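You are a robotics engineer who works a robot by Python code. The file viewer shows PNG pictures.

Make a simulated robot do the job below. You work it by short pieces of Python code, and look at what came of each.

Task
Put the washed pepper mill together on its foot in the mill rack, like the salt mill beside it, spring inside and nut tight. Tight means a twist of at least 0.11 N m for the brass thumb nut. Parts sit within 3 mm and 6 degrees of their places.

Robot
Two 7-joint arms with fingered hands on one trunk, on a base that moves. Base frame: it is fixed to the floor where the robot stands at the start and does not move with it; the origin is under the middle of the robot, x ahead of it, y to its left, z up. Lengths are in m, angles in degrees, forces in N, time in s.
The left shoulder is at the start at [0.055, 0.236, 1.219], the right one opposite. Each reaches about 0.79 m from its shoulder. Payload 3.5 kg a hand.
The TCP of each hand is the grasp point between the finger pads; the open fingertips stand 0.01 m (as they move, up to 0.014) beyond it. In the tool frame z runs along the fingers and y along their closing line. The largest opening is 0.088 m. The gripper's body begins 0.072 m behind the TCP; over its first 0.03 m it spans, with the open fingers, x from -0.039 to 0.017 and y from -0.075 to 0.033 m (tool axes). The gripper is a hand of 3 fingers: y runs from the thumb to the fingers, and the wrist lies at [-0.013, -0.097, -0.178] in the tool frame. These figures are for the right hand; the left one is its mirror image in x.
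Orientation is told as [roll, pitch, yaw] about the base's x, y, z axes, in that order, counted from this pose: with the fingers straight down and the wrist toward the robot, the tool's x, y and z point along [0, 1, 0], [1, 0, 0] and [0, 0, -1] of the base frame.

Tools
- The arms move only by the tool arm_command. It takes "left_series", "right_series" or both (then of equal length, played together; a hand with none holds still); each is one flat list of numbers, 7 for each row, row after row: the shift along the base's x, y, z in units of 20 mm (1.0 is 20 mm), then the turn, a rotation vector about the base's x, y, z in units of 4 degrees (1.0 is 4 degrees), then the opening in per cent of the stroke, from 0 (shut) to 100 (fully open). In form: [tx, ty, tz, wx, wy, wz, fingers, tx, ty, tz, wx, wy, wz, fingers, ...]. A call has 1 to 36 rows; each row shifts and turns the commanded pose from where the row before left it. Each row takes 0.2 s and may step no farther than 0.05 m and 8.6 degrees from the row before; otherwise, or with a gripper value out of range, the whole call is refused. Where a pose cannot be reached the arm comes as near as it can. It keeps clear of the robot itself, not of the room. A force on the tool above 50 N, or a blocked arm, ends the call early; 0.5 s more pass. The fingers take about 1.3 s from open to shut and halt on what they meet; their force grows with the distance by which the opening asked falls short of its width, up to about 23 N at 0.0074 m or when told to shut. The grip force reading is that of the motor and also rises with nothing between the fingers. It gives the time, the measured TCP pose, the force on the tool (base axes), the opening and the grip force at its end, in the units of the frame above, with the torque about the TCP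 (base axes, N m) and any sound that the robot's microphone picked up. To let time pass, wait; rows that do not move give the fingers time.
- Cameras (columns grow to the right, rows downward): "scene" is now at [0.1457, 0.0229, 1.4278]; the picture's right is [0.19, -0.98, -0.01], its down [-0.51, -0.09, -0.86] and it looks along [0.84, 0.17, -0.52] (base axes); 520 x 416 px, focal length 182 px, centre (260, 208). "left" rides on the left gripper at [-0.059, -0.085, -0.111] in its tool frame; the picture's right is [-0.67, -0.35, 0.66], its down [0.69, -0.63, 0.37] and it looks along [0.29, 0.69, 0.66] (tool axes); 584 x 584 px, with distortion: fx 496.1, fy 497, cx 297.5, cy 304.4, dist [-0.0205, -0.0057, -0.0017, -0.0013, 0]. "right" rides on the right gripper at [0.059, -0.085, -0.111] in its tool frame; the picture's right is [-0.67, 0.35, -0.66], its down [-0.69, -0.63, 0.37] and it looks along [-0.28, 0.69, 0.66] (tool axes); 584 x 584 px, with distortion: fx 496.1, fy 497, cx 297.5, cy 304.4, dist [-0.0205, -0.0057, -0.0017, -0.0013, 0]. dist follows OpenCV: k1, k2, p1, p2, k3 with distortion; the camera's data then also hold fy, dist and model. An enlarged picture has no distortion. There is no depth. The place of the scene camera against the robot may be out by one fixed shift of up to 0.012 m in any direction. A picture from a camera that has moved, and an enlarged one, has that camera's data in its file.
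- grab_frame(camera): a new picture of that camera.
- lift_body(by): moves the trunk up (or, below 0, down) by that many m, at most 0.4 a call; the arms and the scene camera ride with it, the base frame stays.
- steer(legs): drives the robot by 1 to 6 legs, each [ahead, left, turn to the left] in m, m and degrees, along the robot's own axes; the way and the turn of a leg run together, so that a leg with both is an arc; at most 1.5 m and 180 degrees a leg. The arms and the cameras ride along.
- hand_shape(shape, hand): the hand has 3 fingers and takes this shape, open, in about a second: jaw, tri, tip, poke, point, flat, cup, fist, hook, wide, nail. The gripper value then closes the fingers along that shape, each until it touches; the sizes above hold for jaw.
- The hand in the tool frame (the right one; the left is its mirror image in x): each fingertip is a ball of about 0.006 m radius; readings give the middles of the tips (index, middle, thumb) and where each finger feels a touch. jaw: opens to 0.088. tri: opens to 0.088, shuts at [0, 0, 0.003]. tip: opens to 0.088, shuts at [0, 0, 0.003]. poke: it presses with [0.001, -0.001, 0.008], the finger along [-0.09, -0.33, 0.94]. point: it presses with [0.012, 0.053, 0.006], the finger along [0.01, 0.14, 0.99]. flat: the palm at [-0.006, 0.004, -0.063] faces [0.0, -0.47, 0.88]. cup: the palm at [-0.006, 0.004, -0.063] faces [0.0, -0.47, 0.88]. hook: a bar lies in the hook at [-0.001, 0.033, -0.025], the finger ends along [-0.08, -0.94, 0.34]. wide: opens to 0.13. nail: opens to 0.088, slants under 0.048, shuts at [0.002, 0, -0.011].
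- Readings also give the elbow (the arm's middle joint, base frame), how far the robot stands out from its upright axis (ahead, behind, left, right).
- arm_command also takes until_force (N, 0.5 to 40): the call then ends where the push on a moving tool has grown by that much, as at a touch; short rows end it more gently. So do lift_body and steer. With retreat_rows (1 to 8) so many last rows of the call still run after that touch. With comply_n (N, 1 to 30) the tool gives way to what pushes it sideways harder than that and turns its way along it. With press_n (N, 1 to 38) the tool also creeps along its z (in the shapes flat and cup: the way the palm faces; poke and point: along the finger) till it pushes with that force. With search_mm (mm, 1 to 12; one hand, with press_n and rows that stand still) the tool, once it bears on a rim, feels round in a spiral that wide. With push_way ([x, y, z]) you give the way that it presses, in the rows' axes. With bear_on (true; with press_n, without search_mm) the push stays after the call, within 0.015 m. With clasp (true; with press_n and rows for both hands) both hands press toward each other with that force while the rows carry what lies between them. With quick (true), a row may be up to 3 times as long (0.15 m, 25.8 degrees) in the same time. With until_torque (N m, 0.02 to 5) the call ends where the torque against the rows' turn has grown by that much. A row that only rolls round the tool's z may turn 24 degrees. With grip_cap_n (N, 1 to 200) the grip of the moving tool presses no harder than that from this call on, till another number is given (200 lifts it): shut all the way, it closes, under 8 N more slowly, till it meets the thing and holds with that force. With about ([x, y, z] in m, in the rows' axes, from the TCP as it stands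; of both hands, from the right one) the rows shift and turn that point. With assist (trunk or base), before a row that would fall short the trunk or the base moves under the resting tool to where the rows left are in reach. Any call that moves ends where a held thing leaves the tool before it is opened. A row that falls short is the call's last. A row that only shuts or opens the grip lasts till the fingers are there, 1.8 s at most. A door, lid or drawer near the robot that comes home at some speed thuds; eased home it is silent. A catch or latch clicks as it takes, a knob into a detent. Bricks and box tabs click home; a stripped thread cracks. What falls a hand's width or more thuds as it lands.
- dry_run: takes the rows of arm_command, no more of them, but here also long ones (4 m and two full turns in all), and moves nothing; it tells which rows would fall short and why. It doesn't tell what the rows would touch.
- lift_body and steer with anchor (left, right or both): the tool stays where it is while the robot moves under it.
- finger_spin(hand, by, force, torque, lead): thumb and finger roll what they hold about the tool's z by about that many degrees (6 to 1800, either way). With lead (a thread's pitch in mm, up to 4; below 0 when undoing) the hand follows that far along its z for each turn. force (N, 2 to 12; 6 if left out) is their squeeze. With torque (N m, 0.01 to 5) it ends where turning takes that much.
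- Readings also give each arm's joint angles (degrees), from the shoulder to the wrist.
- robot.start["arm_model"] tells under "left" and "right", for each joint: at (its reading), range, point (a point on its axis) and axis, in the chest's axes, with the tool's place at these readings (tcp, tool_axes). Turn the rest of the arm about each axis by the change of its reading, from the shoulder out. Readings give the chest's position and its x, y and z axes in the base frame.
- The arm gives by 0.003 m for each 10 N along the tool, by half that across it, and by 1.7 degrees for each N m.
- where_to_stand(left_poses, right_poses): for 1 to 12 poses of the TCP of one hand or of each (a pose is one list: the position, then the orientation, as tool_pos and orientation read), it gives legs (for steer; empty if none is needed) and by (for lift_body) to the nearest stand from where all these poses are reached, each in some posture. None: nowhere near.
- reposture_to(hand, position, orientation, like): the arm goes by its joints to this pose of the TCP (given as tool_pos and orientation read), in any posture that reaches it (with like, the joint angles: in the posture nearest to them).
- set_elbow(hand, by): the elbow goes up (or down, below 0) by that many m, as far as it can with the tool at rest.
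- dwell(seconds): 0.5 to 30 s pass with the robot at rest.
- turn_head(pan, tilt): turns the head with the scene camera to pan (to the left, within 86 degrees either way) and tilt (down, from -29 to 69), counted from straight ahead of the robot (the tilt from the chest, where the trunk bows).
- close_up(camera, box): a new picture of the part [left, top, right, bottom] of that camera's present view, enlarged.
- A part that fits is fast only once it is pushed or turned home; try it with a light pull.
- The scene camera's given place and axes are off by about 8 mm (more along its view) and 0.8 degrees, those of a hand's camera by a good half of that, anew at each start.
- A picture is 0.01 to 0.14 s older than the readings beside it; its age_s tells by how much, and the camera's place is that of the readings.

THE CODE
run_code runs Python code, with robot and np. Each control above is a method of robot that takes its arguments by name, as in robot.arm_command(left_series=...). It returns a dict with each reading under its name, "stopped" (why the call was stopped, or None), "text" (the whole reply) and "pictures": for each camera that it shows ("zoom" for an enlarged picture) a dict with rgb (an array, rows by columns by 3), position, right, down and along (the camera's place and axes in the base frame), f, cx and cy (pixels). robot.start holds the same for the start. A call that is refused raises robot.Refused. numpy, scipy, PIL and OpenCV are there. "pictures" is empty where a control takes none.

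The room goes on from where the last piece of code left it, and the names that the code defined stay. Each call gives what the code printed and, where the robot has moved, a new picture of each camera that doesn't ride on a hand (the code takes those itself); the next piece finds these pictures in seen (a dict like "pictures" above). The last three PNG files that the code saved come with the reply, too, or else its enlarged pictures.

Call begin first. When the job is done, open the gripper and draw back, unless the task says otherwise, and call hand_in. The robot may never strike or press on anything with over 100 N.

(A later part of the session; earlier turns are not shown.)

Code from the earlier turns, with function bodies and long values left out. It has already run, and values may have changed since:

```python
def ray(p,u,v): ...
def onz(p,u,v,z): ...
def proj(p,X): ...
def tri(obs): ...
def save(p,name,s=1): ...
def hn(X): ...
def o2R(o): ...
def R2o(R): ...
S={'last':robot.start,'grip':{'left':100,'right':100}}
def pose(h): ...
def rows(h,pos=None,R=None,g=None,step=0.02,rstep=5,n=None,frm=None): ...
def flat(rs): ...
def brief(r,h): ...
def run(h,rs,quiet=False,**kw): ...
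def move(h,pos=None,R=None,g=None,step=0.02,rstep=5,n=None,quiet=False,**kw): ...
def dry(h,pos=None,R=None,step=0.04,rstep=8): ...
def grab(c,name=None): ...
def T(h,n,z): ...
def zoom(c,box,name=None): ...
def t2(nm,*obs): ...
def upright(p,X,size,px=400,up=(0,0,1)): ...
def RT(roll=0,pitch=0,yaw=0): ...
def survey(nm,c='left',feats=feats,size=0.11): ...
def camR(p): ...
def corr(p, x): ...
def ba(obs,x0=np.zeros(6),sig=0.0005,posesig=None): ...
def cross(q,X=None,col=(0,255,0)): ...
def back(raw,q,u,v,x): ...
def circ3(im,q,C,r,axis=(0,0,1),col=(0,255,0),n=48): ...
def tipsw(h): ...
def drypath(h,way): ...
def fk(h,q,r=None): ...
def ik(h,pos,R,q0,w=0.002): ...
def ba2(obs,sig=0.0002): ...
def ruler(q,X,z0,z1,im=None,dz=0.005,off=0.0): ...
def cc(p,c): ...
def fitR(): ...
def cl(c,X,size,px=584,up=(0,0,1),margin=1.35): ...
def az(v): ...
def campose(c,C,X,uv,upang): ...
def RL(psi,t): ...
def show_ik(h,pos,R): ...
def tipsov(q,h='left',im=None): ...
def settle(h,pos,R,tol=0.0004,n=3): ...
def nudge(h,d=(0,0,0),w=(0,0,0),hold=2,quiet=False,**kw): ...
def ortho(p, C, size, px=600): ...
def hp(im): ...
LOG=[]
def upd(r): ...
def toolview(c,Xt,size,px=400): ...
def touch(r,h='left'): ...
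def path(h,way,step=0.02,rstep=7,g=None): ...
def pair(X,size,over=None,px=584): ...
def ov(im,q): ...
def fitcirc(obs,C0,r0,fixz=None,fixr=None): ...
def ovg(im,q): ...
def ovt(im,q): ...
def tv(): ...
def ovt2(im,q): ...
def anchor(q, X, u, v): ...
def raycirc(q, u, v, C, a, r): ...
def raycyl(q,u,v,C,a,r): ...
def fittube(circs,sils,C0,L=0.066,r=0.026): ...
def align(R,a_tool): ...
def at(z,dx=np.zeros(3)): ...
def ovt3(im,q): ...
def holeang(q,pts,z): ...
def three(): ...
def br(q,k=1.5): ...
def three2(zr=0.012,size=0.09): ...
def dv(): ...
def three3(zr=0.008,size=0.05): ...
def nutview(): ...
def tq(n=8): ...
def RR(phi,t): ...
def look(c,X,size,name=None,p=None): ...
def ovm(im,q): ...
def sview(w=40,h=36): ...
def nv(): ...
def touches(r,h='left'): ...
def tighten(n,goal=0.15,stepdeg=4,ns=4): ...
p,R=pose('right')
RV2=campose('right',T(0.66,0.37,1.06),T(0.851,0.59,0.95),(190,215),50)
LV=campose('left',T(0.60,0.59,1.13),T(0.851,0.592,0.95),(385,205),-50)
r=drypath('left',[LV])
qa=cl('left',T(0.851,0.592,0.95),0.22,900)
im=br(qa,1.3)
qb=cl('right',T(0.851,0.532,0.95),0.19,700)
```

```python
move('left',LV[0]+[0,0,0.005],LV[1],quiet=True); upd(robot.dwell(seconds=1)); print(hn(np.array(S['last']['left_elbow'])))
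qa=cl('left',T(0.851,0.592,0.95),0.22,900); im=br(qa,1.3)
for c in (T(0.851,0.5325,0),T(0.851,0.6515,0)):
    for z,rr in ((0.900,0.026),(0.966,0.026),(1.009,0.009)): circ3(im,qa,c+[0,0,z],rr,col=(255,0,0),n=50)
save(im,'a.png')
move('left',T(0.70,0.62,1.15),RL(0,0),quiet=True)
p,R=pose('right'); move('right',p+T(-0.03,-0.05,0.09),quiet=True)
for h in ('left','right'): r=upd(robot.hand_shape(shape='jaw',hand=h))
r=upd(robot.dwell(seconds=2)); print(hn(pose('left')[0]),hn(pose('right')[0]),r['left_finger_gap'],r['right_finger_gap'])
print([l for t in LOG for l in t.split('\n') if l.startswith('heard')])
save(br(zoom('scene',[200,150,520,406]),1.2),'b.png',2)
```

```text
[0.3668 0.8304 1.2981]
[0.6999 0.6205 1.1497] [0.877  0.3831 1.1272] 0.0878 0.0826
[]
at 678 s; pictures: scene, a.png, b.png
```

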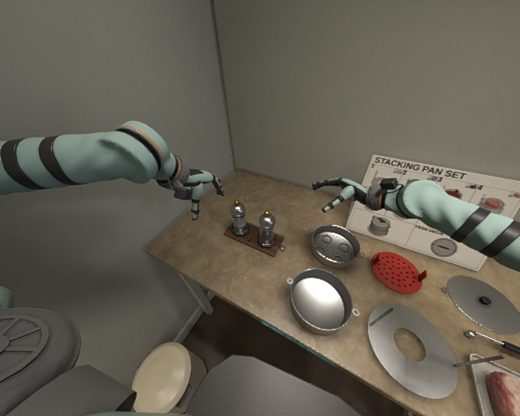

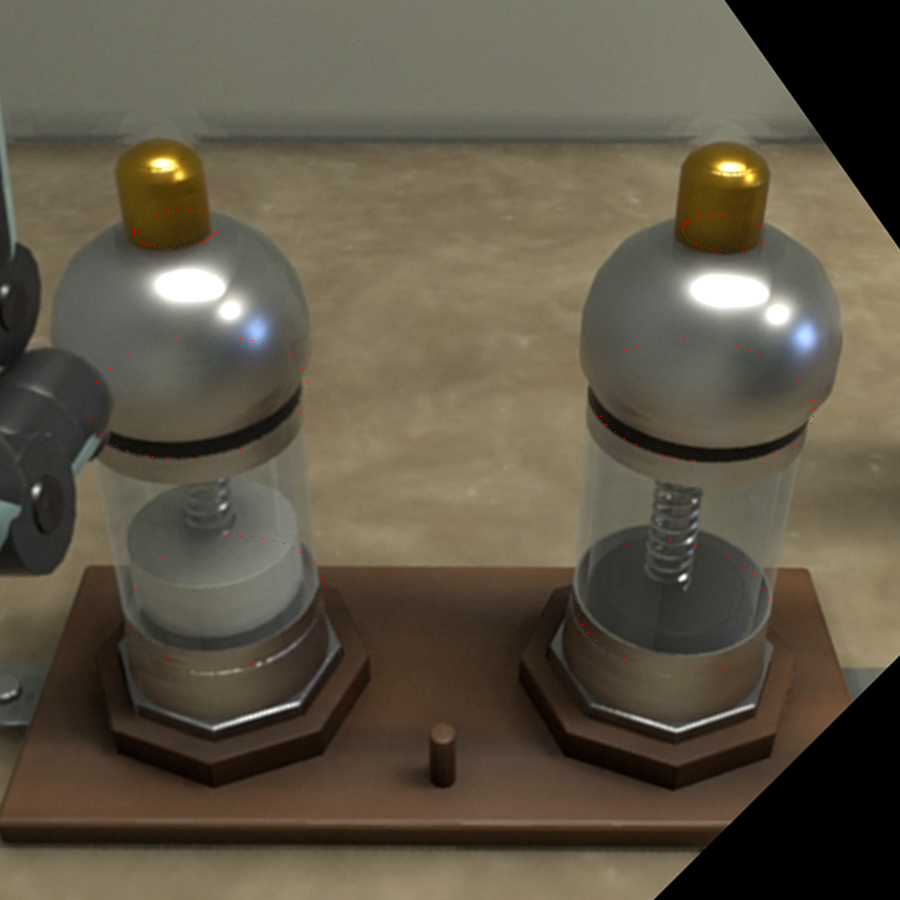

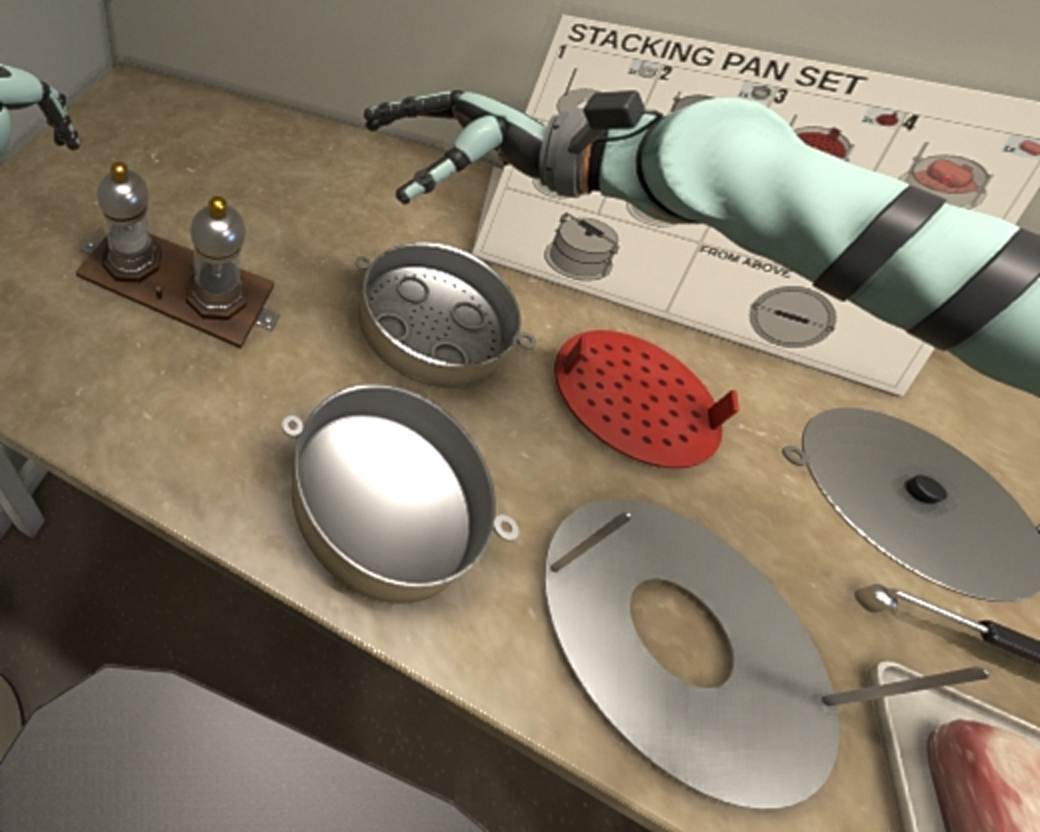

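Request:
hand_in()

```text
Handed in.
```

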